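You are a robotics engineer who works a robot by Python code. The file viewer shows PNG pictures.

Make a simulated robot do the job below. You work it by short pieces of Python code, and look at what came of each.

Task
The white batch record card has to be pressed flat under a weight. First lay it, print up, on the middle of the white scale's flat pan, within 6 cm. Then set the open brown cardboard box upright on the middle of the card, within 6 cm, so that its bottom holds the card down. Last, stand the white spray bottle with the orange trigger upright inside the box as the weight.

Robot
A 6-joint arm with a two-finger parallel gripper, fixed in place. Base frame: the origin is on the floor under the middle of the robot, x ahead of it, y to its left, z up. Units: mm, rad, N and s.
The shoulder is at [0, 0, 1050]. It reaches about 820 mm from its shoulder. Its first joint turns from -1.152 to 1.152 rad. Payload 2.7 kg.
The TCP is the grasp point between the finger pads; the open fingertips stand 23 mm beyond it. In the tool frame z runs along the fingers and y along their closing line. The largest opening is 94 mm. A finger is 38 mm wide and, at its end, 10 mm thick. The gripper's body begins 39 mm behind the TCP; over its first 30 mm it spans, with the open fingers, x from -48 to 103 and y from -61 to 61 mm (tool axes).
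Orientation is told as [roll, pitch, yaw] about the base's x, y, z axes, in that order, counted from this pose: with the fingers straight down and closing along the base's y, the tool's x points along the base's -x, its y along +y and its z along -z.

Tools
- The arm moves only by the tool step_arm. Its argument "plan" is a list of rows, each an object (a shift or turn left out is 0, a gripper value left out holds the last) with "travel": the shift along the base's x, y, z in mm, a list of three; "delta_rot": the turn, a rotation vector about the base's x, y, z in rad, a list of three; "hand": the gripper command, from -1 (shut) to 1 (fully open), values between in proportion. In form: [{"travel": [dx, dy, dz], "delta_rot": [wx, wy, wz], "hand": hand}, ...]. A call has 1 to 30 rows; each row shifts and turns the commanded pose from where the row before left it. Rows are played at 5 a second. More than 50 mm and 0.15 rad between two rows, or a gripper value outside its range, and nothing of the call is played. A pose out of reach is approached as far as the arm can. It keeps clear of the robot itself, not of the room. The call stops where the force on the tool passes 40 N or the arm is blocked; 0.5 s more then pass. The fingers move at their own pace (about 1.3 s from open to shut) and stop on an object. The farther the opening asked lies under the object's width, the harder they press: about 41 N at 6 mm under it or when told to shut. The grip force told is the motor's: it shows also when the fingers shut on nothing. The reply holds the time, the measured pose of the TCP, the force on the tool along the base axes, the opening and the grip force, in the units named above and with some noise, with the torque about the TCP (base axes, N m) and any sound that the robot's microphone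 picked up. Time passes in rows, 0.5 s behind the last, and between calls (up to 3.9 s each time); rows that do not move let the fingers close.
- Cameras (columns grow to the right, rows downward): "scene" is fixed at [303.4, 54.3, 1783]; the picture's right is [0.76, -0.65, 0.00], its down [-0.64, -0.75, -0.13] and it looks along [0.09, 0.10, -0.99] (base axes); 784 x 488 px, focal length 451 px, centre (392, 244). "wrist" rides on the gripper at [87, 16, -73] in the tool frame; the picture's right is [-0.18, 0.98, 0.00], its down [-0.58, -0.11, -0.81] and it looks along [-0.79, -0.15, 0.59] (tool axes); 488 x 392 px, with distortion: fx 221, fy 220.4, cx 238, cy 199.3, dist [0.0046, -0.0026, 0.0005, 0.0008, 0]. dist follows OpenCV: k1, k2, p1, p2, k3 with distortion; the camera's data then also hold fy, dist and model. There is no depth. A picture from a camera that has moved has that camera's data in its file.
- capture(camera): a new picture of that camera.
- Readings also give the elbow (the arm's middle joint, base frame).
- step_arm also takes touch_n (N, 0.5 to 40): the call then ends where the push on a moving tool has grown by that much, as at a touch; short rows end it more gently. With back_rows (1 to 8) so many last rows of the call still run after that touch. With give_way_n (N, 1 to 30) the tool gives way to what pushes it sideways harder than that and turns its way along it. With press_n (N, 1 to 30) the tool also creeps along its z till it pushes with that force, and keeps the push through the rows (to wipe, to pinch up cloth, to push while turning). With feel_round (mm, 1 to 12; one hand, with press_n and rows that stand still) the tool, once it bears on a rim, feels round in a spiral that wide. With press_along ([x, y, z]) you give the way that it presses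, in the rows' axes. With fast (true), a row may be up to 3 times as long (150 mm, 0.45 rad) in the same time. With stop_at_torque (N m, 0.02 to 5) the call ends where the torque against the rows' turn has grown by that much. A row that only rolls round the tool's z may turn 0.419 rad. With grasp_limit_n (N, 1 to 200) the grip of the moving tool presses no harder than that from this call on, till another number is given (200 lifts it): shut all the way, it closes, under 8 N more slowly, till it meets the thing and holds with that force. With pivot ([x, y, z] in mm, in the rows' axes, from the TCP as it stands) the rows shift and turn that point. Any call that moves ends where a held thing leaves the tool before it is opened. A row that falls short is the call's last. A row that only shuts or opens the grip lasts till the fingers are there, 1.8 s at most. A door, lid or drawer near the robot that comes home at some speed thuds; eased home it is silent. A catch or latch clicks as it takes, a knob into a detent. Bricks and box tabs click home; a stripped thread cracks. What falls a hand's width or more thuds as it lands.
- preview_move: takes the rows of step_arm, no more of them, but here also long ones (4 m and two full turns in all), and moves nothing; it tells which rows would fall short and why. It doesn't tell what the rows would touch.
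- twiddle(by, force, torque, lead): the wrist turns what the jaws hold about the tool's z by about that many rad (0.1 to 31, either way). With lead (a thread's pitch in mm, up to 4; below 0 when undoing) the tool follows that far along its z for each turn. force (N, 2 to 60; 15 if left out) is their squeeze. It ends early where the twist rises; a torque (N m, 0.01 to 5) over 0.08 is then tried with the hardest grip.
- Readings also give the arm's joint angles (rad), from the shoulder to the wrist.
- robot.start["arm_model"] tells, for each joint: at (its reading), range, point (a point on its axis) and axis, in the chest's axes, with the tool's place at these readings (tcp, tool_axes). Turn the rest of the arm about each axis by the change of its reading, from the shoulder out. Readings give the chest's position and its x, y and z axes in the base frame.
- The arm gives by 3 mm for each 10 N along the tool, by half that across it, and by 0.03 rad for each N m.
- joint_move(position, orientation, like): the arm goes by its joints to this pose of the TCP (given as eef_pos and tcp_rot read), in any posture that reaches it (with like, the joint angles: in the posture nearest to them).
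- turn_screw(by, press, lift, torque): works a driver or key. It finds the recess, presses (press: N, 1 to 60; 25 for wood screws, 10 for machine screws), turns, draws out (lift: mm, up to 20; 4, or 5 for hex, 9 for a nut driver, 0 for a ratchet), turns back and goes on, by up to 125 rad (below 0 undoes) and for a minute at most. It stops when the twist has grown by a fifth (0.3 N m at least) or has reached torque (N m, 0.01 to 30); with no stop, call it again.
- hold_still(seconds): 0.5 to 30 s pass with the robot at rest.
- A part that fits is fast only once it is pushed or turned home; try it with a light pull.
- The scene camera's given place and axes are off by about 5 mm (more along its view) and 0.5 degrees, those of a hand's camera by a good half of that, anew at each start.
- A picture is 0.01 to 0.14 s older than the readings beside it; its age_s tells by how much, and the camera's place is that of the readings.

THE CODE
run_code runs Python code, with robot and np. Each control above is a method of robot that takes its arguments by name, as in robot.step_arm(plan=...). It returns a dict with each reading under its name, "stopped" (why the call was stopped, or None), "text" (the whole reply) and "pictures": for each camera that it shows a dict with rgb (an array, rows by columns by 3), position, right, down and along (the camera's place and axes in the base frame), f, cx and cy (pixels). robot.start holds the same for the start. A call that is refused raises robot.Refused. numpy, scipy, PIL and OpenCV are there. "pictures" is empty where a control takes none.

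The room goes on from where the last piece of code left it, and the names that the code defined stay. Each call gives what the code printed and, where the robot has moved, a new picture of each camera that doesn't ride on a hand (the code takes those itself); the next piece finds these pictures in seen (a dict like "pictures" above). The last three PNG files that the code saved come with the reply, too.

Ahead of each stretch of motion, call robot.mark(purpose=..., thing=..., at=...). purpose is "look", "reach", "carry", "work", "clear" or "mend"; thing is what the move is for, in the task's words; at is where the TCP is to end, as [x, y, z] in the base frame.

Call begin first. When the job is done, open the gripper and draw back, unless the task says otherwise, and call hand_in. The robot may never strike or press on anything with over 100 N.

Request:
begin()

```text
The code runs in /workdir/runs/start0.
time: 0.0
eef_pos: [277.9, 349.3, 1118.7]
tcp_rot: [0.0, 0.0, 0.002]
ft_force: [0.7, 0.1, -0.1]
ft_torque: [-0.02, 0.01, -0.02]
opening: 93.6
finger_force: 0.0
joint angles: [-1.009, 0.319, 0.0, 1.508, 0.0, 1.314, 1.009]
elbow: [65.2, 108.4, 1343.6]
chest position: [-1.1, -1.0, 1049.6]
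chest axes: [[1.0, -0.0002, 0.0], [0.0002, 1.0, 0.0], [0.0, 0.0, 1.0]]
at 0 s; pictures: scene
```

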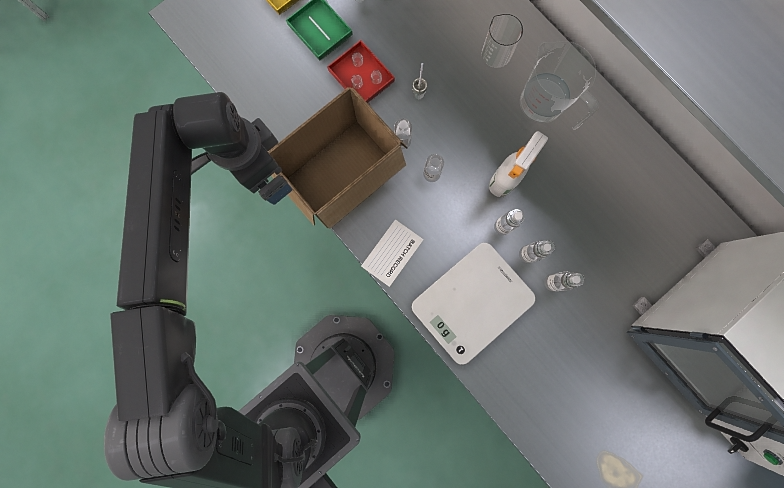

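```python
import numpy as np, cv2
from PIL import Image
s=robot.start
print({k:v for k,v in s.items() if k not in('pictures','text')})
for k,p in s['pictures'].items():
    print(k,{a:b for a,b in p.items() if a!='rgb'})
sc=s['pictures']['scene']
Image.fromarray(sc['rgb']).resize((1568,976),Image.LANCZOS).save('sc.png')
r=robot.capture(camera='wrist')
print(r['text'])
w=r['pictures']['wrist']
print({a:b for a,b in w.items() if a!='rgb'})
Image.fromarray(w['rgb']).resize((976,784),Image.LANCZOS).save('w.png')
```

```text
{'stopped': None, 'time': 0.0, 'eef_pos': [277.9, 349.3, 1118.7], 'tcp_rot': [0.0, 0.0, 0.002], 'ft_force': [0.7, 0.1, -0.1], 'ft_torque': [-0.02, 0.01, -0.02], 'opening': 93.6, 'finger_force': 0.0, 'joint angles': [-1.009, 0.319, 0.0, 1.508, 0.0, 1.314, 1.009], 'elbow': [65.2, 108.4, 1343.6], 'chest position': [-1.1, -1.0, 1049.6], 'chest axes': [[1.0, -0.0002, 0.0], [0.0002, 1.0, 0.0], [0.0, 0.0, 1.0]], 'arm_model': {'at': [-1.0088, 0.31922, 0.0, 1.50779, 0.0, 1.31441, 1.00915], 'range': [[-1.11701, 1.11701], [-1.46608, 2.05949], [0.0, 0.0], [0.03491, 2.56563], [-2.86234, 2.86234], [-2.00713, 2.00713], [-3.00197, 3.00197]], 'point': [[0.0, 0.0, -117.0], [0.0, 0.0, 0.0], [16.1, 25.5, 91.1], [67.8, 107.7, 295.0], [124.4, 197.6, 296.3], [277.7, 349.8, 241.1], [277.7, 349.8, 176.1]], 'axis': [[0.0, 0.0, -1.0], [-0.8462, 0.5328, 0.0], [0.0, 0.0, 0.0], [-0.8462, 0.5328, 0.0], [0.5154, 0.8186, -0.2535], [-0.8462, 0.5328, -0.0001], [0.0001, 0.0, -1.0]], 'slides': [False, False, False, False, False, False, False], 'tcp': [277.7, 349.8, 69.1], 'tool_axes': [[-1.0, 0.0002, -0.0001], [0.0002, 1.0, 0.0], [0.0001, 0.0, -1.0]]}}
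scene {'position': array([ 303.4,   54.3, 1783. ]), 'right': array([ 0.7601, -0.6498,  0.    ]), 'down': array([-0.6442, -0.7535, -0.1311]), 'along': array([ 0.0852,  0.0996, -0.9914]), 'f': 450.7, 'cx': 392.0, 'cy': 244.0, 'age_s': 0.052}
wrist {'position': array([ 189.5,  365. , 1193. ]), 'right': array([1.849e-01, 9.827e-01, 2.000e-04]), 'down': array([ 0.5824, -0.1099,  0.8055]), 'along': array([ 0.7916, -0.1488, -0.5927]), 'f': 221.0, 'cx': 238.0, 'cy': 199.3, 'fy': 220.4, 'dist': array([ 0.0046, -0.0026,  0.0005,  0.0008,  0.    ]), 'model': 'radial', 'age_s': 0.04}
taken
{'position': array([ 189.5,  365. , 1193. ]), 'right': array([1.849e-01, 9.827e-01, 2.000e-04]), 'down': array([ 0.5824, -0.1099,  0.8055]), 'along': array([ 0.7916, -0.1488, -0.5927]), 'f': 221.0, 'cx': 238.0, 'cy': 199.3, 'fy': 220.4, 'dist': array([ 0.0046, -0.0026,  0.0005,  0.0008,  0.    ]), 'model': 'radial', 'age_s': 0.04}
at 0 s; pictures: sc.png, w.png
```

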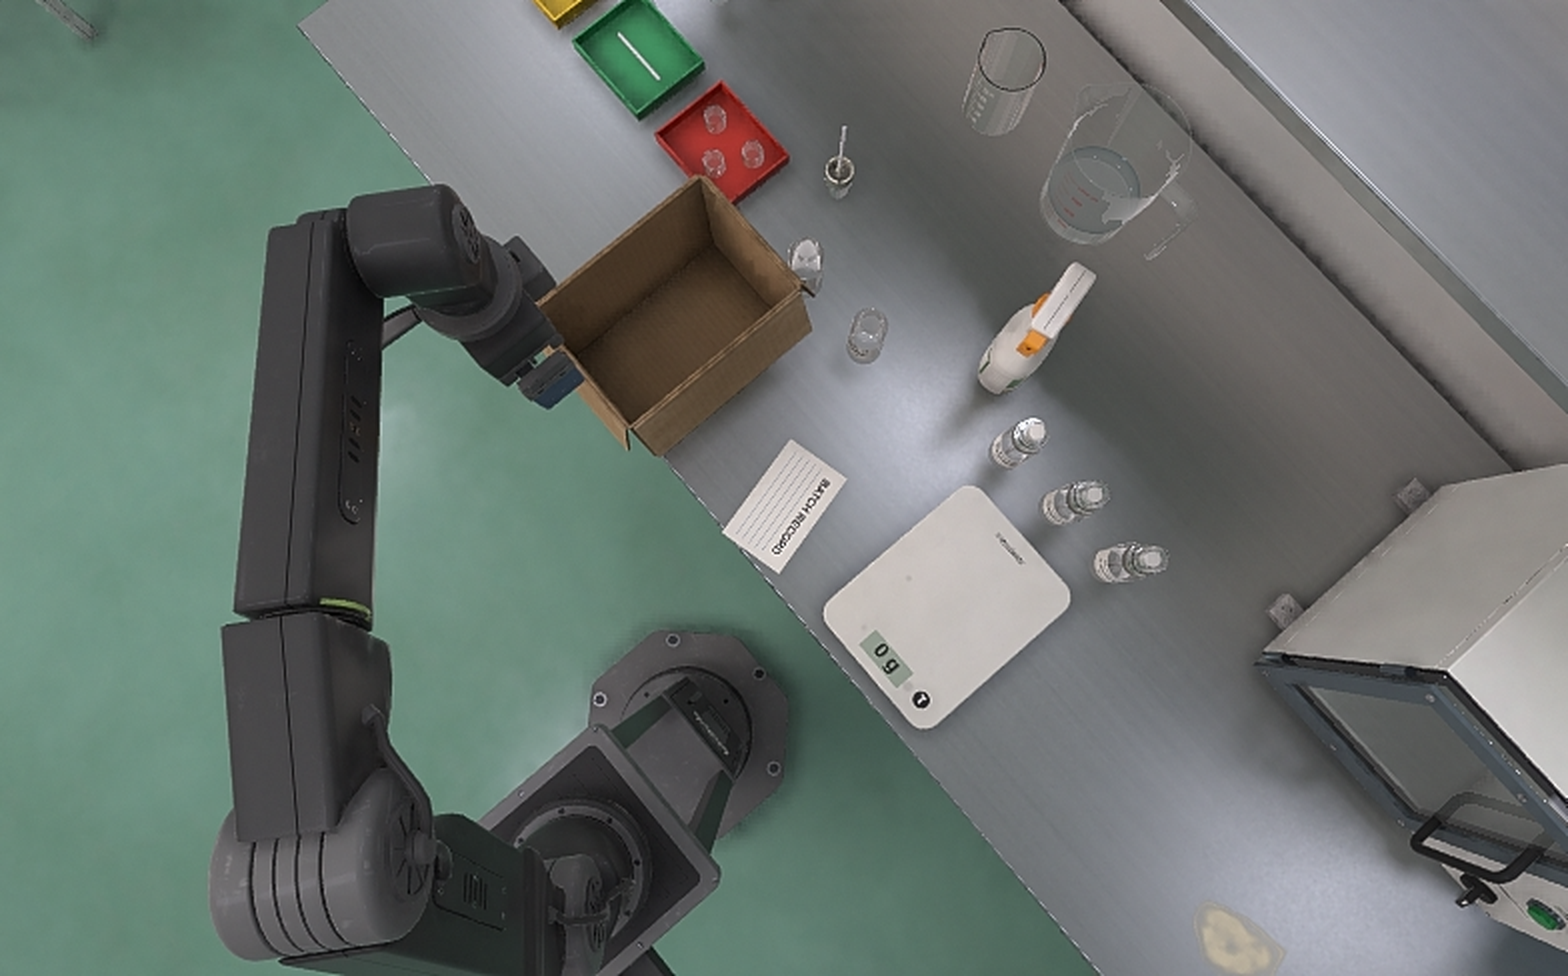

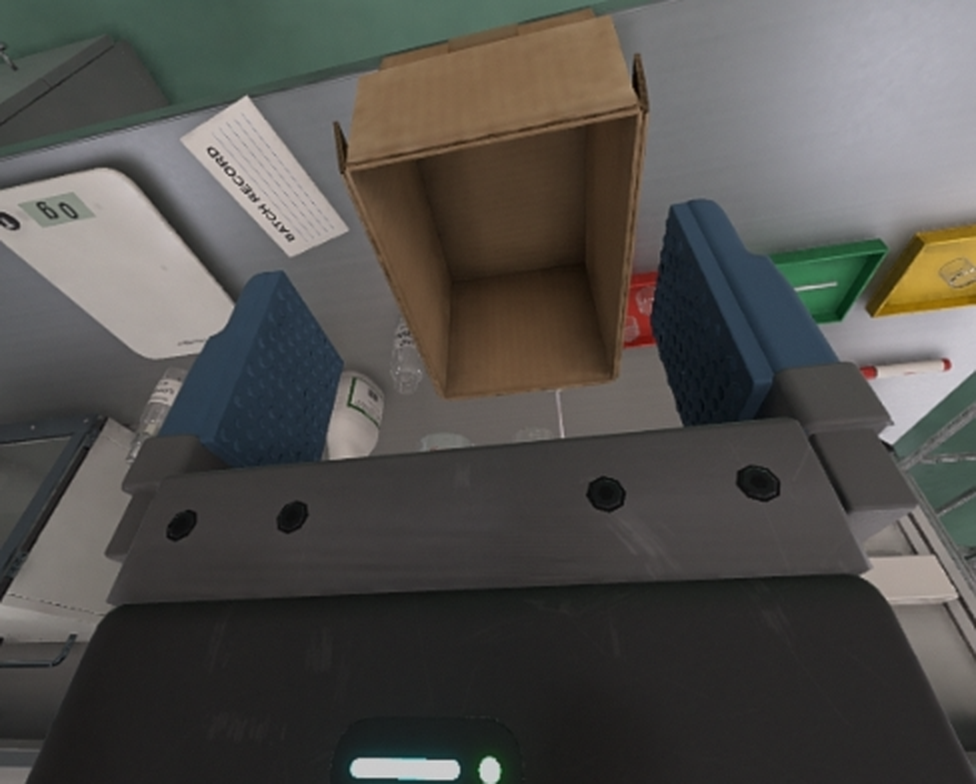

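```python
def crop(p,x0,y0,x1,y1,name,k=None,grid=10):
    img=p['rgb'] if isinstance(p,dict) else p
    if k is None: k=max(1,int(1200/max(x1-x0,y1-y0)))
    im=cv2.resize(np.ascontiguousarray(img[y0:y1,x0:x1]),None,fx=k,fy=k,interpolation=cv2.INTER_CUBIC)
    im=np.ascontiguousarray(im)
    if grid:
        for x in range((x0+grid-1)//grid*grid,x1,grid):
            X=int((x-x0+.5)*k); cv2.line(im,(X,0),(X,8),(255,0,0),1); cv2.putText(im,str(x),(X-12,20),0,0.35,(255,0,0),1)
        for y in range((y0+grid-1)//grid*grid,y1,grid):
            Y=int((y-y0+.5)*k); cv2.line(im,(0,Y),(8,Y),(255,0,0),1); cv2.putText(im,str(y),(10,Y+4),0,0.35,(255,0,0),1)
    Image.fromarray(im).save(name); print(name,'k',k,'origin',x0,y0)
def ray(p,u,v):
    if 'dist' in p:
        K=np.array([[p['f'],0,p['cx']],[0,p['fy'],p['cy']],[0,0,1]])
        x,y=cv2.undistortPoints(np.array([[[u,v]]],float),K,np.array(p['dist'])).ravel()
    else:
        x=(u-p['cx'])/p['f'];y=(v-p['cy'])/p['f']
    d=p['along']+x*p['right']+y*p['down']
    return np.array(p['position'],float),d/np.linalg.norm(d)
def onz(p,u,v,z):
    o,d=ray(p,u,v); return o+d*(z-o[2])/d[2]
def proj(p,P):
    q=np.array(P,float)-p['position']; z=q@p['along']
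    x=q@p['right']/z; y=q@p['down']/z
    if 'dist' in p:
        k1,k2,p1,p2,k3=p['dist']; r2=x*x+y*y; g=1+k1*r2+k2*r2*r2
        x,y=x*g+2*p1*x*y+p2*(r2+2*x*x), y*g+p1*(r2+2*y*y)+2*p2*x*y
    return np.array([p['cx']+p['f']*x,p['cy']+p.get('fy',p['f'])*y])
def tri(*obs):
    A=np.zeros((3,3));b=np.zeros(3);R=[]
    for p,u,v in obs:
        o,d=ray(p,u,v);M=np.eye(3)-np.outer(d,d);A+=M;b+=M@o;R.append((o,M))
    X=np.linalg.solve(A,b)
    return X.round(1),[round(float(np.linalg.norm(M@(X-o))),1) for o,M in R]
w0=w;sc0=sc
crop(sc,350,205,440,300,'a.png')
crop(w,80,35,190,140,'b.png')
crop(sc,255,75,420,240,'c.png')
```

```text
a.png k 12 origin 350 205
b.png k 10 origin 80 35
c.png k 7 origin 255 75
at 0 s; pictures: a.png, b.png, c.png
```

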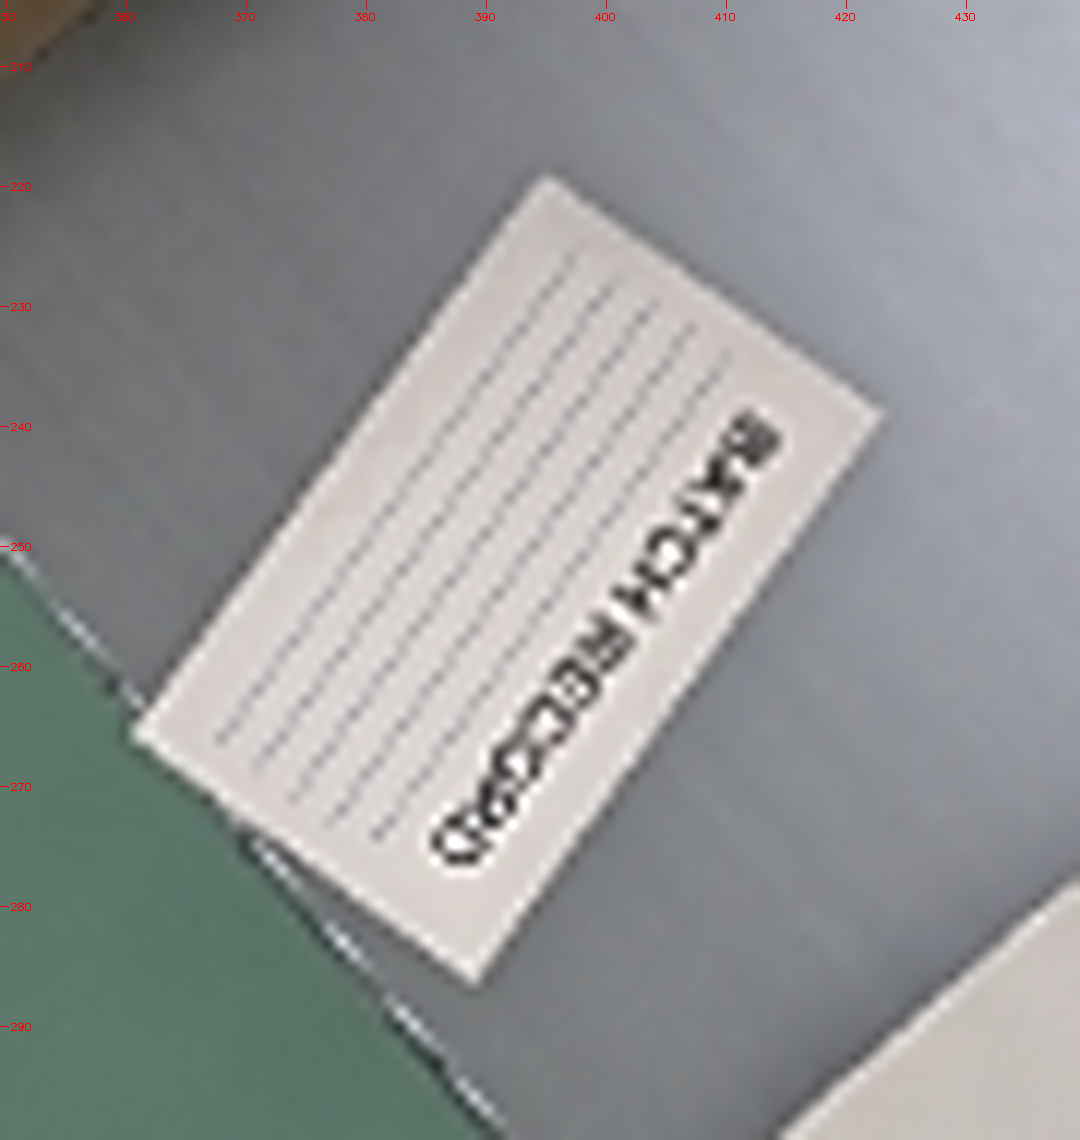

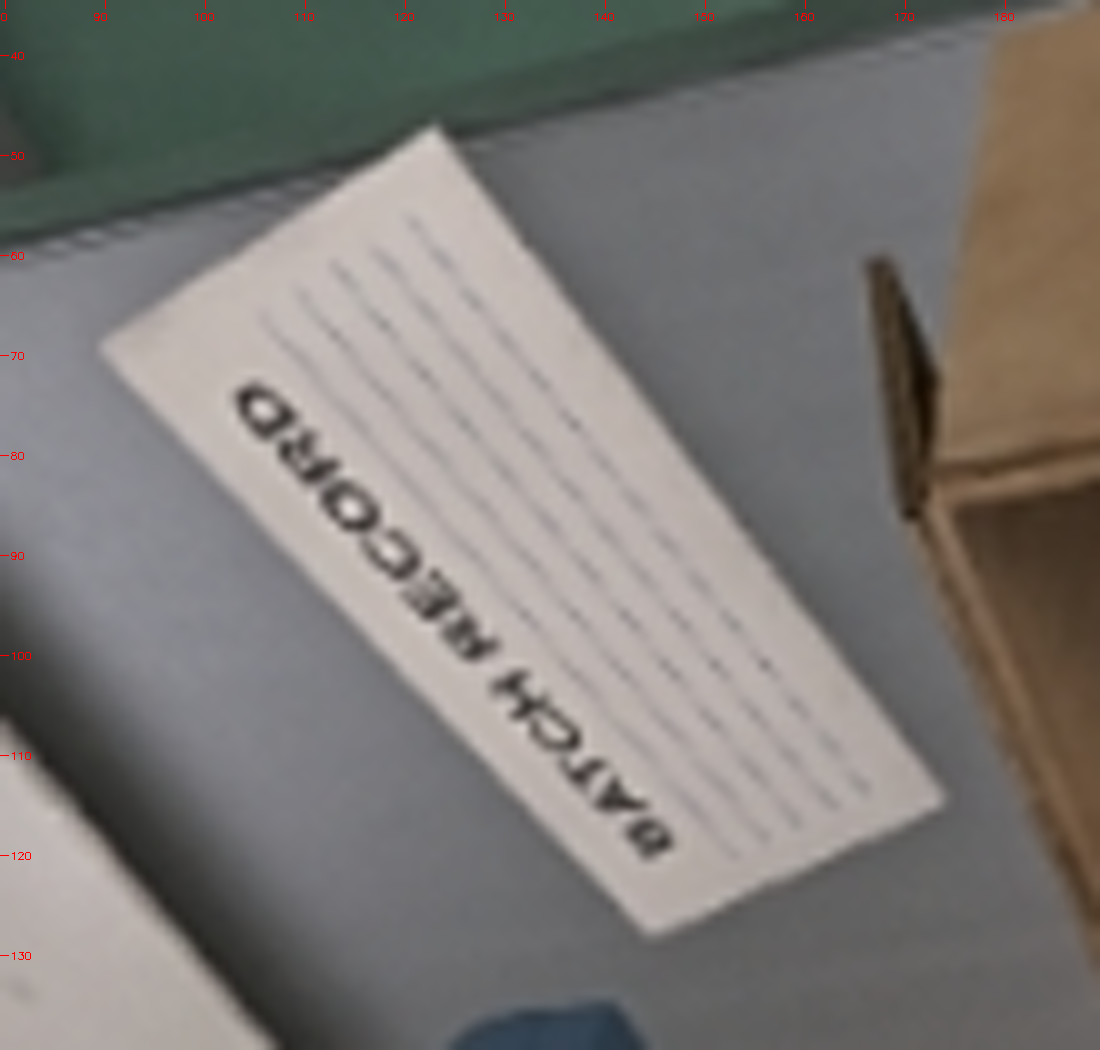

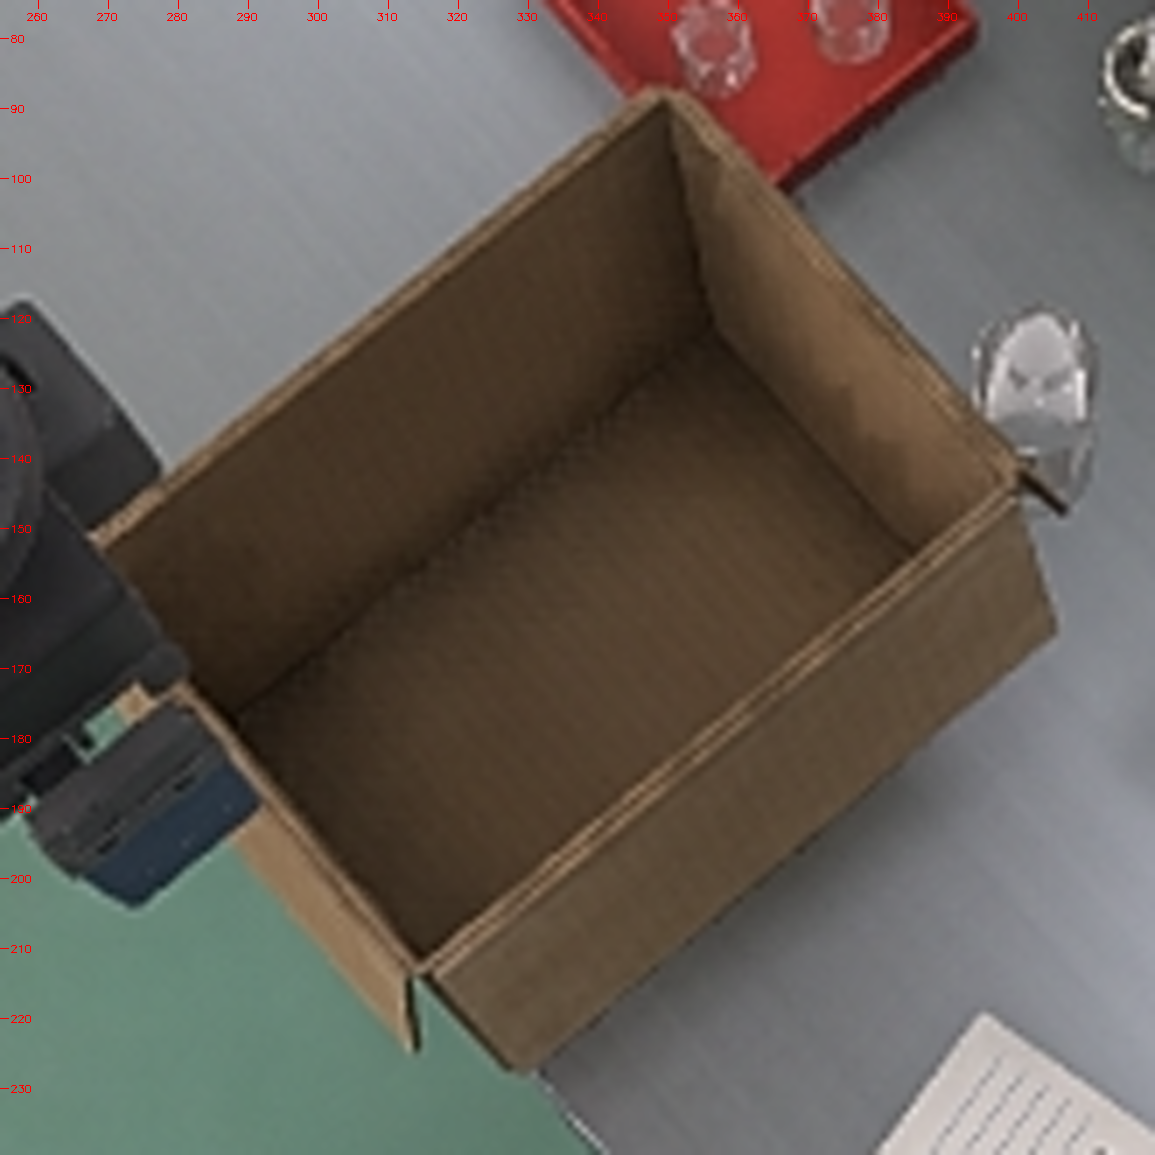

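```python
def px(X,Y,k,x0,y0): return (X/k+x0-.5,Y/k+y0-.5)
A=lambda X,Y:px(X,Y,12,350,205); B=lambda X,Y:px(X,Y,10,80,35)
cs=[A(130,735),A(476,987),A(887,412),A(546,172)]
cw=[B(437,123),B(98,347),B(652,939),B(947,800)]
C=[]
for a,b in zip(cs,cw):
    X,e=tri((sc,*a),(w,*b));C.append(X);print(X,e)
C=np.array(C);print([np.linalg.norm(C[i]-C[(i+1)%4]) for i in range(4)])
crop(w,155,0,335,205,'b.png')
crop(sc,400,230,550,375,'a.png')
crop(sc,470,115,590,300,'c.png')
```

```text
[298.6 160.8 786.2] [6.0, 6.0]
[317.3  84.2 787.8] [5.6, 5.6]
[445.7 114.8 785.7] [5.2, 5.2]
[427.4 190.6 783.3] [5.2, 5.2]
[np.float64(78.86577204339028), np.float64(132.0126130337552), np.float64(78.01467810611027), np.float64(132.23422401178897)]
b.png k 5 origin 155 0
a.png k 8 origin 400 230
c.png k 6 origin 470 115
at 0 s; pictures: b.png, a.png, c.png
```

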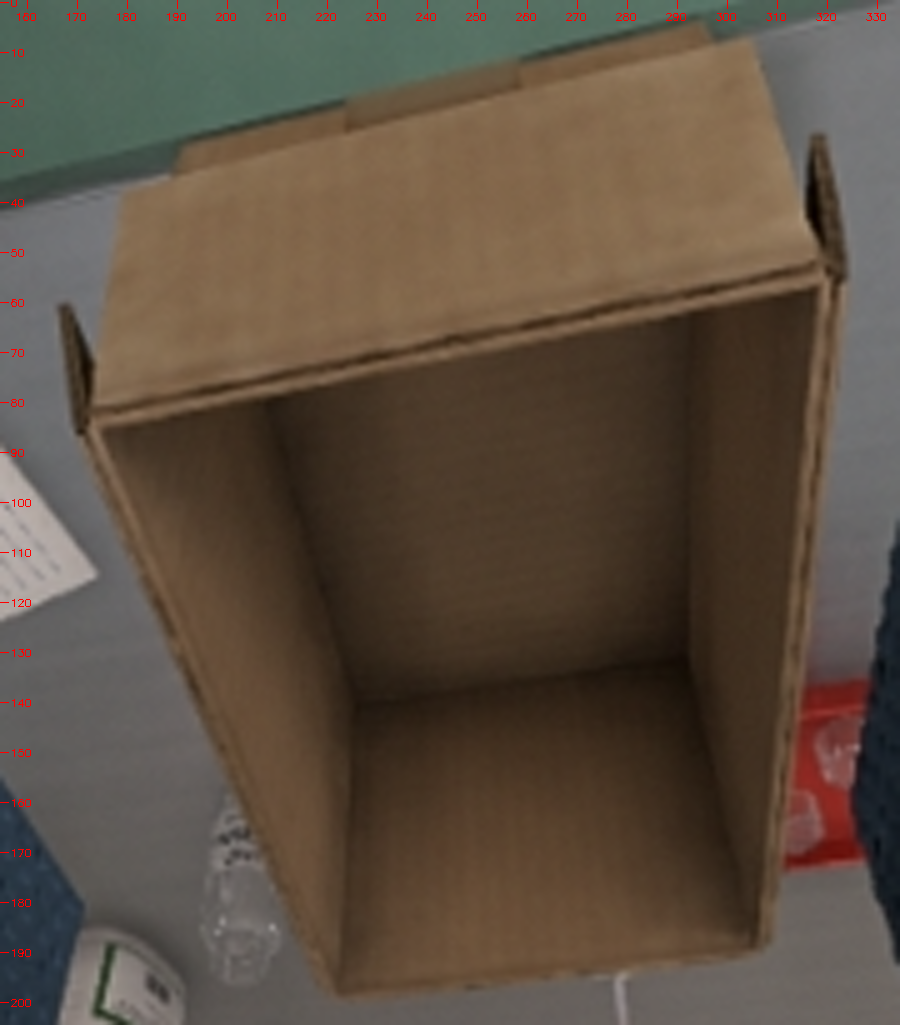

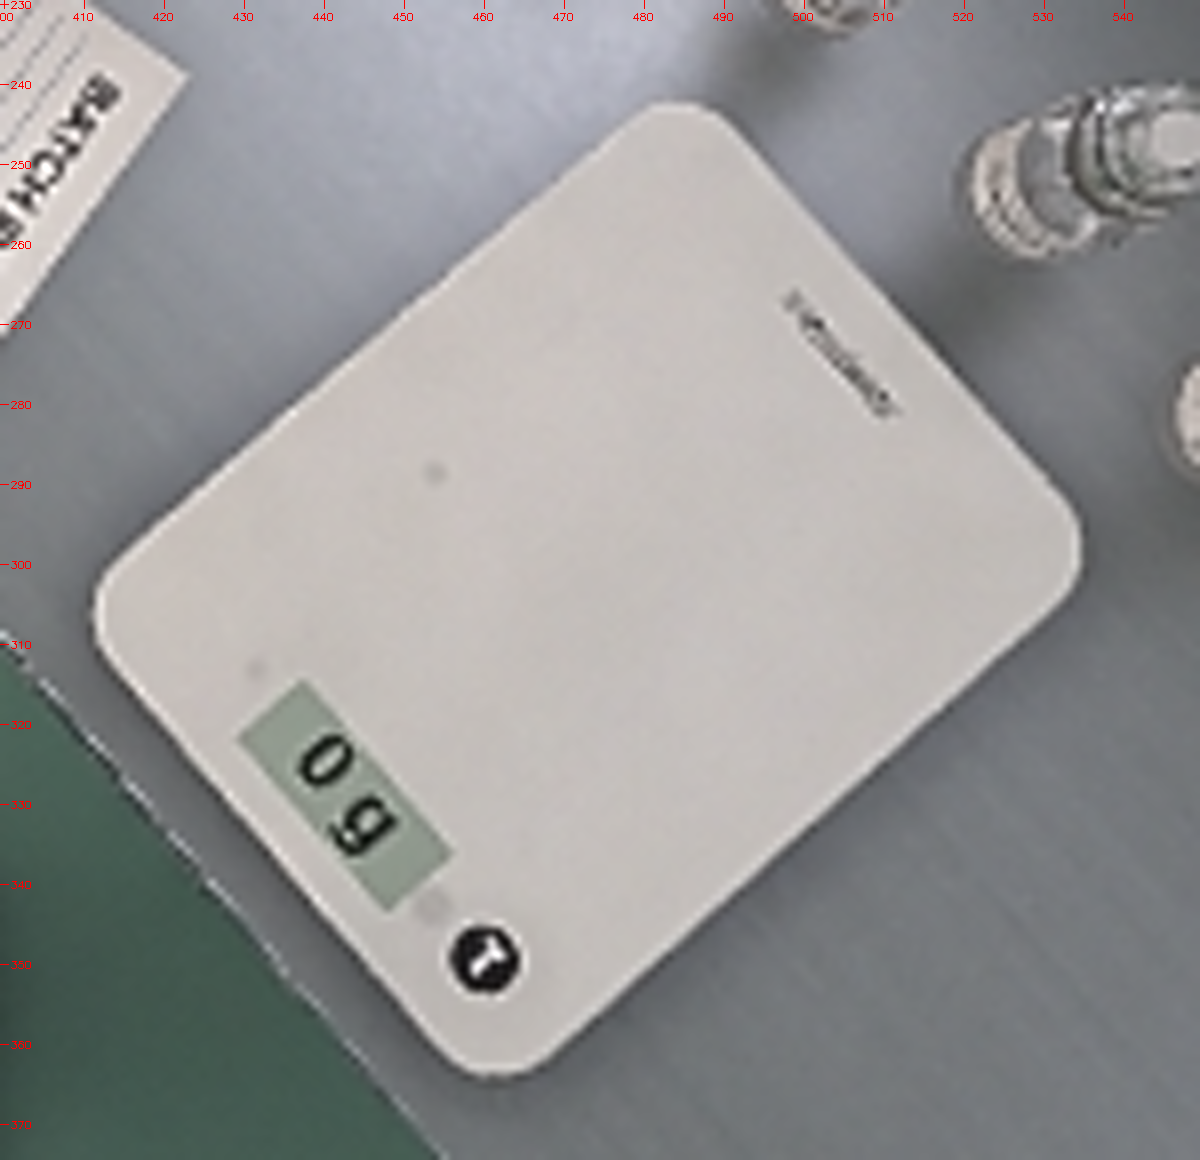

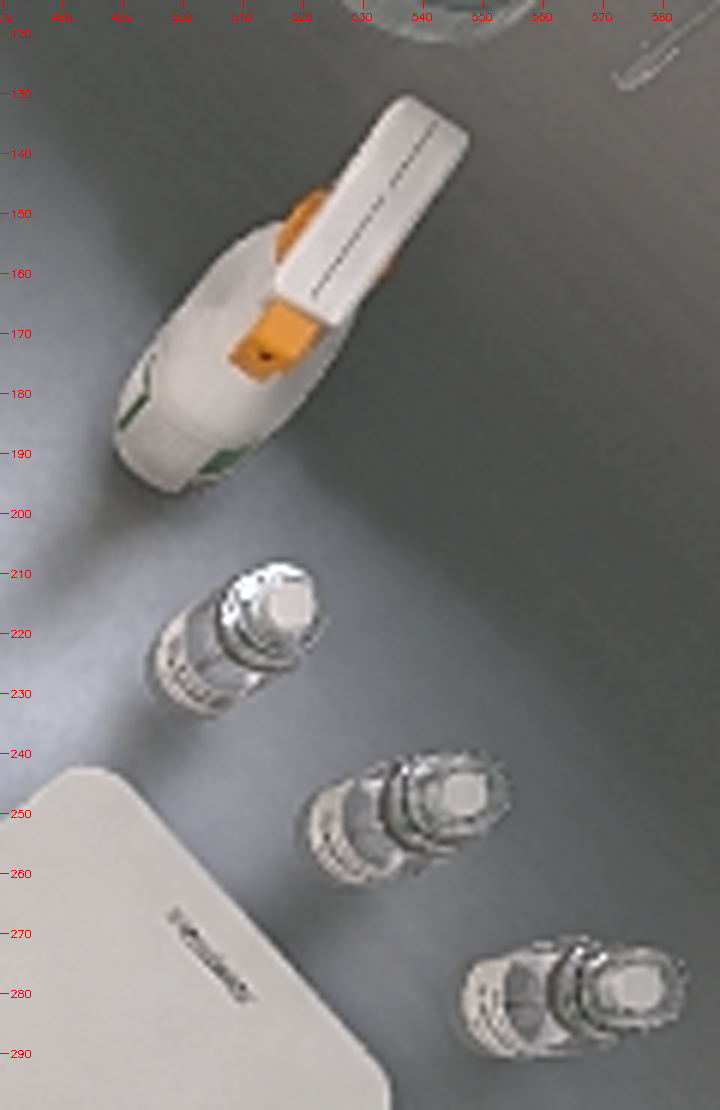

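```python
for z in (780,790,800,820):
    for p,c in((sc,cs),(w,cw)):
        P=np.array([onz(p,*q,z) for q in c]);print(z,P[:,:2].round(0).tolist(),[round(np.linalg.norm(P[i]-P[(i+1)%4]),1) for i in range(4)])
Sx=lambda X,Y:px(X,Y,7,255,75); Wx=lambda X,Y:px(X,Y,5,155,0)
pairs={'rim near right':(Sx(420,962),Wx(104,428)),'rim far right':(Sx(1008,478),Wx(341,985)),'rim far left':(Sx(664,102),Wx(756,938)),'floor far left':(Sx(712,330),Wx(688,657))}
for k,(a,b) in pairs.items(): print(k,tri((sc,*a),(w,*b)))
crop(w,0,70,130,200,'b.png')
crop(w,150,160,250,240,'c.png')
crop(sc,280,300,410,430,'a.png')
```

```text
780 [[304.0, 164.0], [323.0, 86.0], [451.0, 118.0], [432.0, 194.0]] [np.float64(79.5), np.float64(132.0), np.float64(78.5), np.float64(131.5)]
780 [[295.0, 155.0], [314.0, 77.0], [445.0, 109.0], [425.0, 186.0]] [np.float64(81.1), np.float64(134.0), np.float64(80.1), np.float64(133.8)]
790 [[304.0, 163.0], [323.0, 86.0], [449.0, 117.0], [431.0, 193.0]] [np.float64(78.7), np.float64(130.7), np.float64(77.7), np.float64(130.2)]
790 [[292.0, 161.0], [311.0, 84.0], [438.0, 115.0], [419.0, 191.0]] [np.float64(79.1), np.float64(130.7), np.float64(78.2), np.float64(130.6)]
800 [[304.0, 162.0], [322.0, 86.0], [448.0, 117.0], [429.0, 191.0]] [np.float64(77.9), np.float64(129.4), np.float64(76.9), np.float64(128.9)]
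800 [[289.0, 166.0], [308.0, 91.0], [432.0, 121.0], [413.0, 195.0]] [np.float64(77.2), np.float64(127.5), np.float64(76.2), np.float64(127.3)]
820 [[304.0, 159.0], [322.0, 85.0], [445.0, 116.0], [427.0, 189.0]] [np.float64(76.3), np.float64(126.8), np.float64(75.4), np.float64(126.3)]
820 [[284.0, 176.0], [302.0, 105.0], [420.0, 134.0], [402.0, 204.0]] [np.float64(73.3), np.float64(121.0), np.float64(72.3), np.float64(120.8)]
rim near right (array([299.9, 277.1, 947.2]), [4.6, 4.6])
rim far right (array([511.8, 277.9, 943.3]), [3.1, 3.1])
rim far left (array([512.1, 427.7, 941.2]), [0.3, 0.3])
floor far left (array([513.1, 427.5, 778.2]), [0.8, 0.8])
b.png k 9 origin 0 70
c.png k 12 origin 150 160
a.png k 9 origin 280 300
at 0 s; pictures: b.png, c.png, a.png
```

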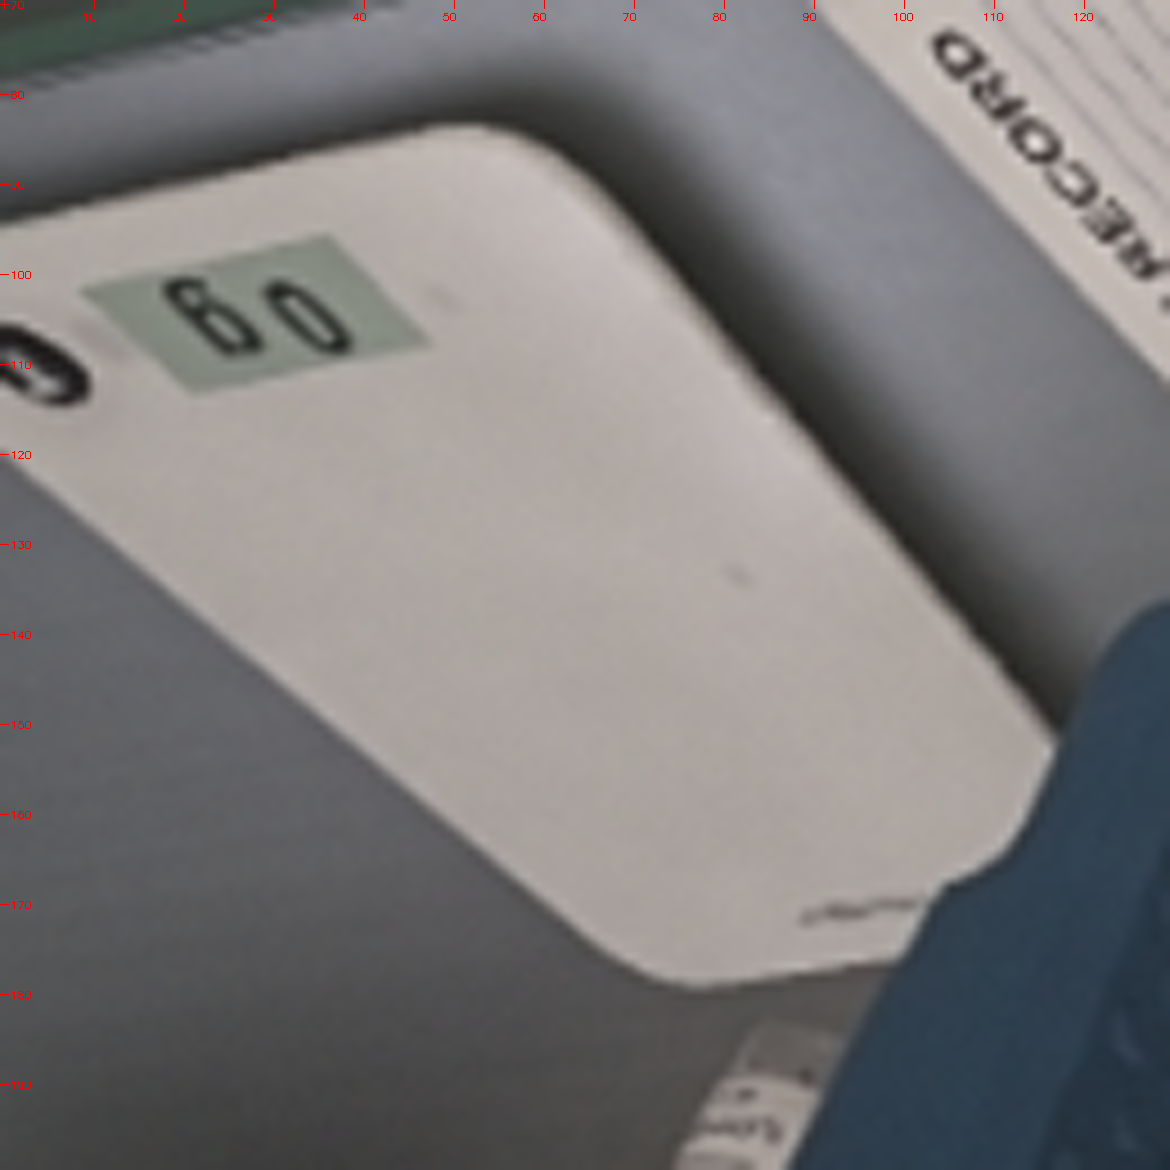

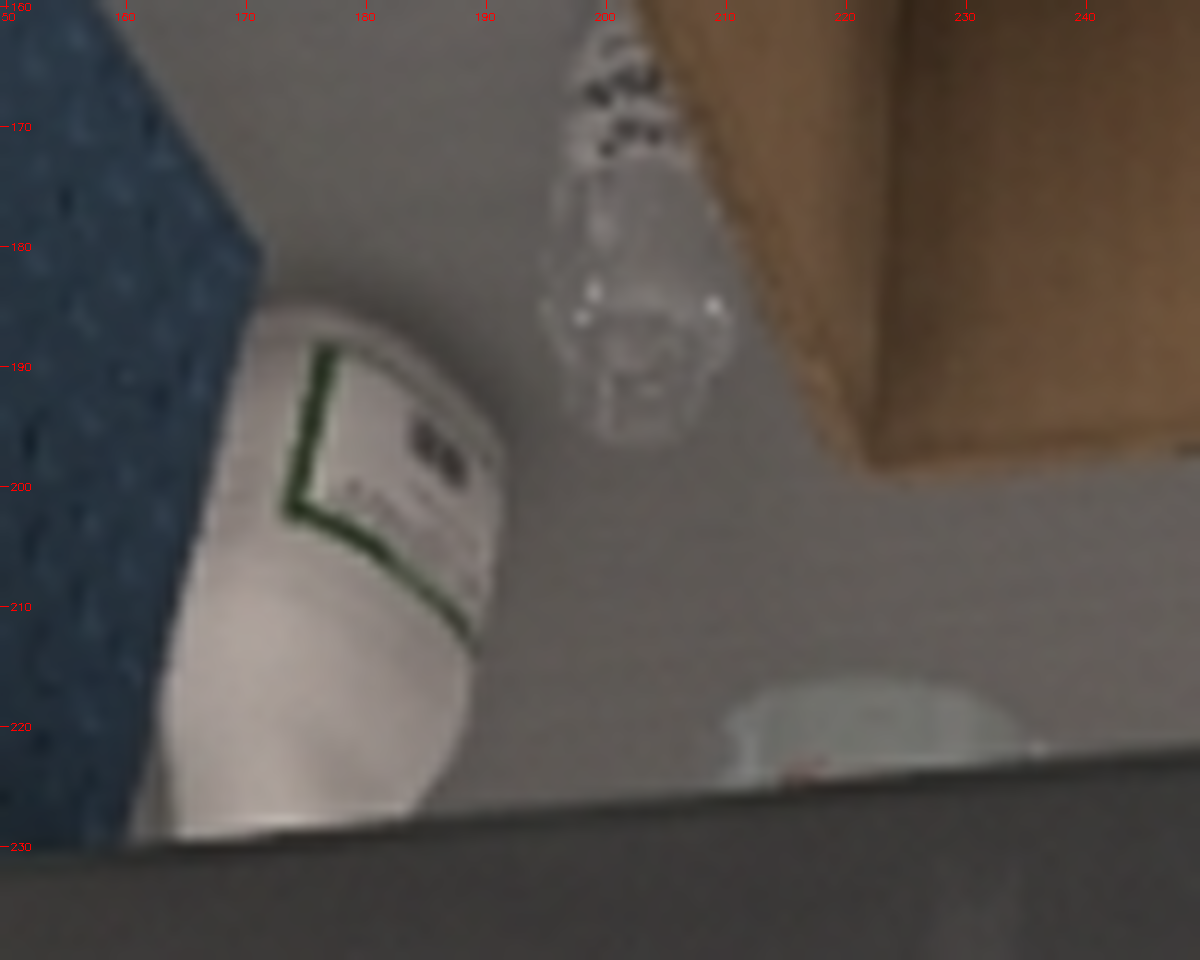

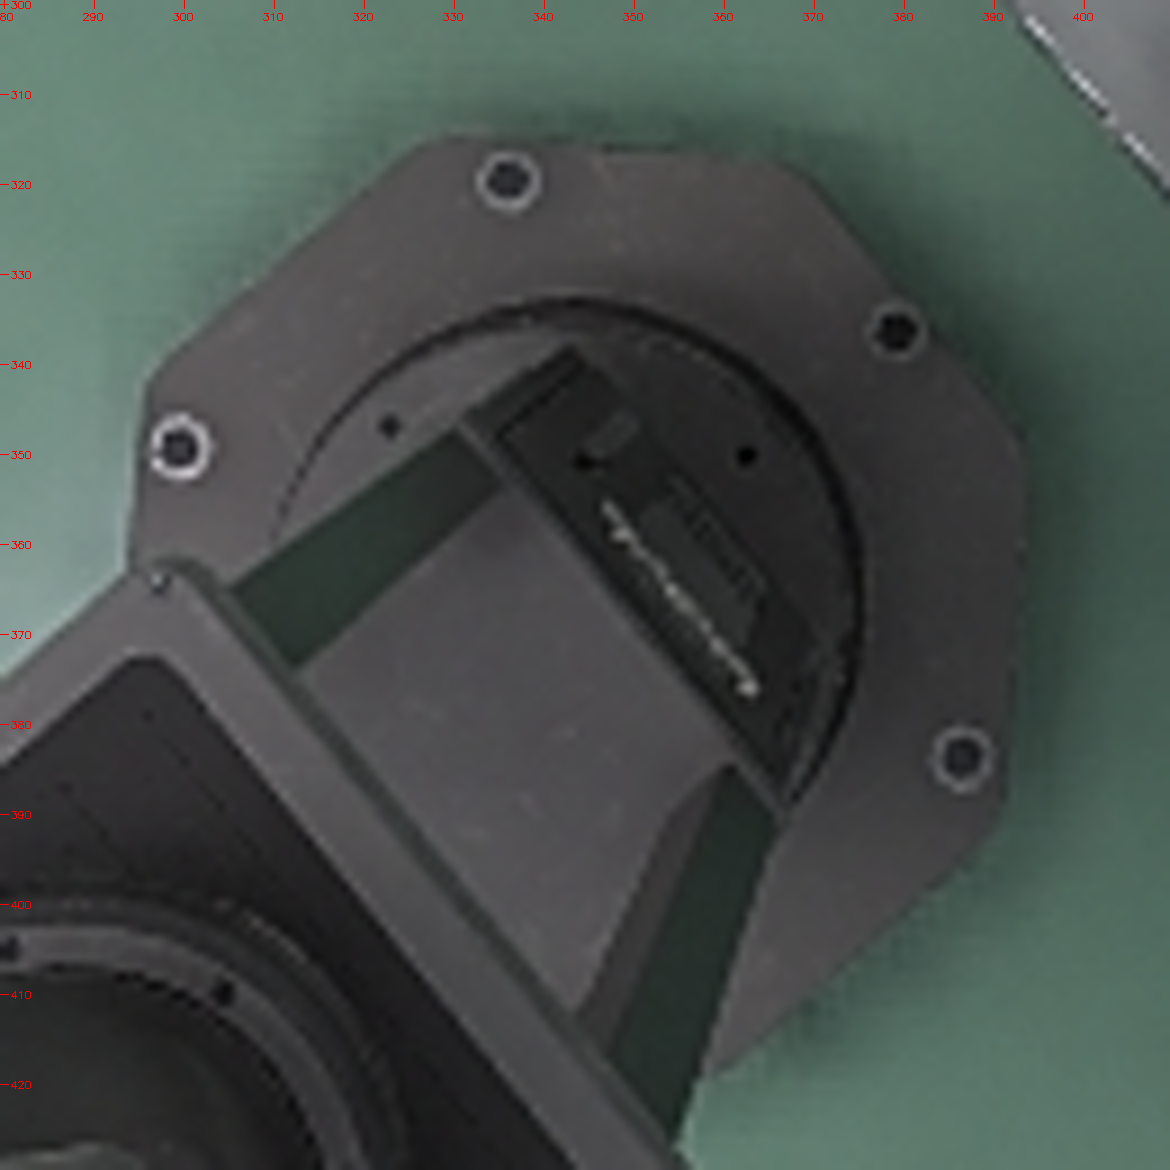

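```python
Sa=lambda X,Y:px(X,Y,8,400,230); Wb=lambda X,Y:px(X,Y,9,0,70)
disp_s=[Sa(237,738),Sa(388,913),Sa(454,855),Sa(303,679)]
disp_w=[Wb(331,233),Wb(78,290),Wb(193,396),Wb(433,345)]
for a,b in zip(disp_s,disp_w): print(tri((sc,*a),(w,*b)))
print('spot',tri((sc,*Sa(435,472)),(w,*Wb(738,576))))
for q in [(75,605),(490,1098),(1105,550),(683,80),(485,960)]: print(onz(sc,*Sa(*q),805).round(0))
print('edge')
for q in [(149.5,12),(350,249.5),(391,299),(455,374),(549,486)]: print(onz(sc,*q,785).round(1))
for q in [B(0,243),B(1000,20),(340,0)]: print(onz(w,*q,785).round(1))
Bb=lambda X,Y:px(X,Y,9,280,300)
P=np.array([onz(sc,*Bb(*q),20) for q in [(180,447),(508,180),(897,331),(961,759)]]);print(P)
Aa=np.c_[2*P[:,:2],np.ones(4)];print(np.linalg.lstsq(Aa,(P[:,:2]**2).sum(1),rcond=None)[0])
print([m for m in dir(robot) if not m.startswith('_')])
```

```text
(array([333.2, -28.4, 806.4]), [5.8, 5.8])
(array([333.3, -88.6, 807.8]), [6.0, 6.0])
(array([357.2, -88.7, 807.7]), [5.4, 5.4])
(array([357.1, -28.2, 807.4]), [5.6, 5.6])
spot (array([421. , -10.5, 805.5]), [5.6, 5.6])
[329.  28. 805.]
[ 328. -141.  805.]
[ 549. -141.  805.]
[549.  28. 805.]
[ 351. -113.  805.]
edge
[311.9 958.5 785. ]
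[309.9 206.  785. ]
[308.3  63.3 785. ]
[ 308.9 -147.9  785. ]
[ 307.2 -445.1  785. ]
[295.5  75.9 785. ]
[296.9 252.3 785. ]
[297.9 489.4 785. ]
[[ -78.04309838  152.87069722   20.        ]
 [  99.41106092  148.58476071   20.        ]
 [ 185.07703043   -8.32786987   20.        ]
 [  91.03755906 -160.8138529    20.        ]]
[ 6.95749819e+00 -3.72495983e+00  3.16845541e+04]
['Refused', 'start']
at 0 s; pictures: none, as the robot has not moved
```

```python
from scipy.spatial.transform import Rotation as Rot, Slerp
from scipy.interpolate import PchipInterpolator, make_interp_spline
last=robot.start
def show(r):
    print({k:r.get(k) for k in('stopped','time','eef_pos','tcp_rot','ft_force','ft_torque','opening','finger_force','joint angles')})
    for l in r['text'].splitlines():
        if not l.split(':')[0] in('time','eef_pos','tcp_rot','ft_force','ft_torque','opening','finger_force','joint angles','elbow','chest position','chest axes'): print('  >',l)
def step(plan,**kw):
    global last
    last=robot.step_arm(plan=plan,**kw); show(last); return last
def rounded(pts,rad):
    pts=[np.array(p,float) for p in pts]; out=[pts[0]]
    for i in range(1,len(pts)-1):
        a,b,c=pts[i-1:i+2]; r=min(rad,np.linalg.norm(b-a)/2,np.linalg.norm(c-b)/2)
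        p=b+(a-b)/np.linalg.norm(a-b)*r; q=b+(c-b)/np.linalg.norm(c-b)*r
        for t in np.linspace(0,1,20): out.append((1-t)**2*p+2*t*(1-t)*b+t*t*q)
    out.append(pts[-1]); return np.array(out)
def path(wps,rpy=None,v=35,wv=0.11,rad=60,hand=None,hand_span=(0,0.01),rot_span=(0,1),frm=None,nmin=3):
    f=frm or last
    P=rounded([f['eef_pos']]+list(wps),rad)
    S=np.r_[0,np.cumsum(np.linalg.norm(np.diff(P,axis=0),axis=1)+1e-9)]
    rv=np.zeros(3) if rpy is None else (Rot.from_euler('xyz',rpy)*Rot.from_euler('xyz',f['tcp_rot']).inv()).as_rotvec()
    n=nmin
    while True:
        i=np.arange(n)+.5; vel=np.minimum(1,np.minimum(i,n-i)/3); u=np.r_[0,np.cumsum(vel)]/vel.sum()
        Q=np.array([np.interp(u*S[-1],S,P[:,k]) for k in range(3)]).T
        a=np.clip((u-rot_span[0])/(rot_span[1]-rot_span[0]),0,1)
        if np.linalg.norm(np.diff(Q,axis=0),axis=1).max()<=v and np.diff(a).max()*np.linalg.norm(rv)<=wv: break
        n+=1
    rows=[]
    h0=f['opening']/47-1
    for j in range(n):
        row={'travel':(Q[j+1]-Q[j]).tolist(),'delta_rot':(rv*(a[j+1]-a[j])).tolist()}
        if hand is not None:
            b=np.clip((u[j+1]-hand_span[0])/(hand_span[1]-hand_span[0]),0,1)
            if b>0: row['hand']=float(np.clip(h0+(hand-h0)*b,-1,1))
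        rows.append(row)
    return rows
def wpic(name='w.png'):
    p=robot.capture(camera='wrist')['pictures']['wrist']
    Image.fromarray(p['rgb']).resize((1220,980),Image.BICUBIC).save(name); return p
rows=path([[350,150,1040],[368,137,870]],rpy=[0,0,0.234],rad=70)
print(len(rows),robot.preview_move(plan=rows)['text'])
robot.mark(purpose='reach',thing='white batch record card',at=[370,137,808])
step(rows)
w1=wpic();print({a:b for a,b in w1.items() if a!='rgb'})
```

```text
14 every row is in reach
{'stopped': None, 'time': 3.3, 'eef_pos': [367.1, 136.8, 869.4], 'tcp_rot': [0.002, 0.003, 0.227], 'ft_force': [0.0, 0.3, -0.1], 'ft_torque': [0.0, 0.01, 0.0], 'opening': 93.6, 'finger_force': 0.0, 'joint angles': [-0.48, 0.585, 0.0, 2.014, 0.003, 0.545, 0.248]}
  > joints allow a turn about the tool's z of: [2.618, -3.142]
{'position': array([278.8, 131.1, 943.6]), 'right': array([-0.0419,  0.9991,  0.0015]), 'down': array([0.5921, 0.0235, 0.8055]), 'along': array([ 0.8048,  0.0347, -0.5926]), 'f': 221.0, 'cx': 238.0, 'cy': 199.3, 'fy': 220.4, 'dist': array([ 0.0046, -0.0026,  0.0005,  0.0008,  0.    ]), 'model': 'radial', 'age_s': 0.054}
at 3 s; pictures: scene, w.png
```

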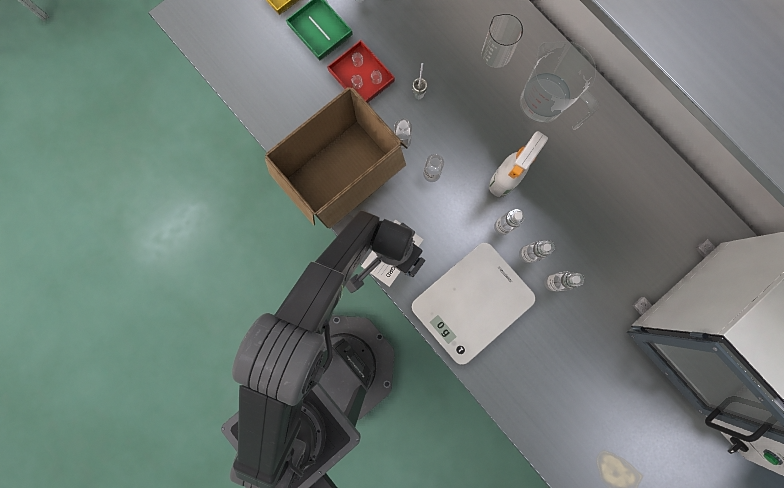

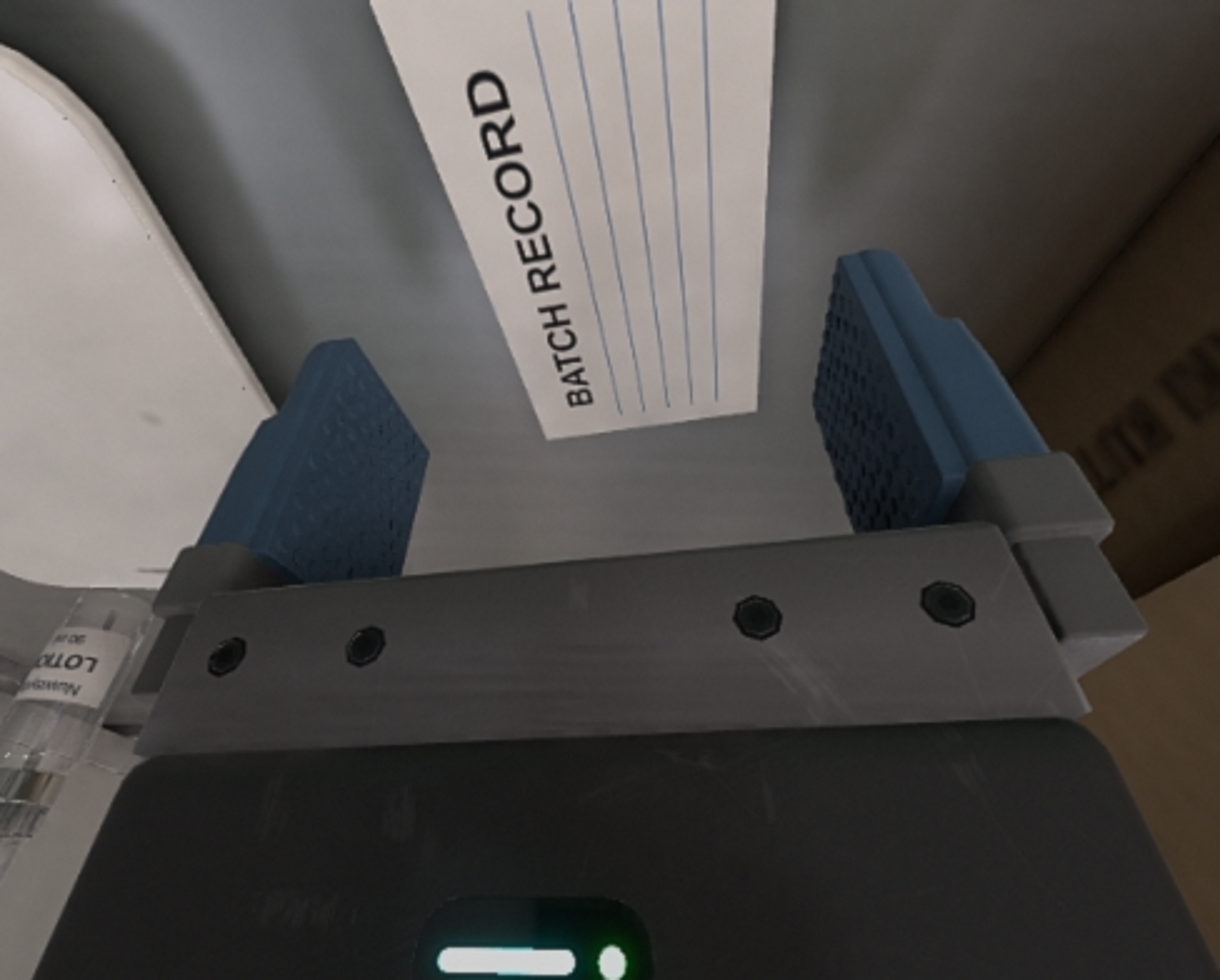

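```python
W=lambda X,Y:px(X,Y,2.5,0,0)
sc1=seen['scene']
print(tri((w0,*cw[2]),(w1,*W(547,440))),tri((w0,*cw[3]),(w1,*W(757,410))))
print(tri((w0,*Wb(738,576)),(w1,*W(151,418))))
for z in(780,785,790):
    P=np.array([onz(w1,*W(*q),z) for q in[(370,0),(547,440),(757,410),(776,0)]]);print(P.round(1).tolist(),np.linalg.norm(P[1]-P[2]),np.arctan2(*(P[1]-P[0])[1::-1]),np.arctan2(*(P[2]-P[3])[1::-1]))
R0=np.diag([-1.,1,-1])
def toolR(r): return Rot.from_euler('xyz',r['tcp_rot']).as_matrix()@R0
for q in[(19,47,23),(-19,47,23),(19,-47,23),(-19,-47,23)]:
    print(q,(proj(w1,np.array(last['eef_pos'])+toolR(last)@q)+.5)*2.5)
crop(w1,290,80,400,220,'a.png');crop(w1,100,90,240,220,'b.png')
```

```text
(array([433.5, 120. , 800.5]), [1.6, 1.6]) (array([414.3, 194.6, 800.9]), [1.5, 1.5])
(array([4.069e+02, 5.000e-01, 8.212e+02]), [1.6, 1.6])
[[314.1, 82.1, 780.0], [458.0, 117.4, 780.0], [436.4, 203.8, 780.0], [310.4, 172.8, 780.0]] 89.05859266705382 0.24041376170790468 0.2408388811884348
[[313.0, 83.6, 785.0], [452.5, 117.8, 785.0], [431.6, 201.6, 785.0], [309.4, 171.6, 785.0]] 86.33675303786515 0.24041376170790452 0.24083888118843483
[[311.9, 85.1, 790.0], [447.1, 118.2, 790.0], [426.8, 199.4, 790.0], [308.4, 170.3, 790.0]] 83.61491340867646 0.24041376170790457 0.24083888118843488
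(19, 47, 23) [827.50329699 282.19872699]
(-19, 47, 23) [804.69954791 418.88371845]
(19, -47, 23) [377.49309608 354.26271082]
(-19, -47, 23) [446.81923027 463.74625018]
a.png k 8 origin 290 80
b.png k 8 origin 100 90
at 3 s; pictures: a.png, b.png
```

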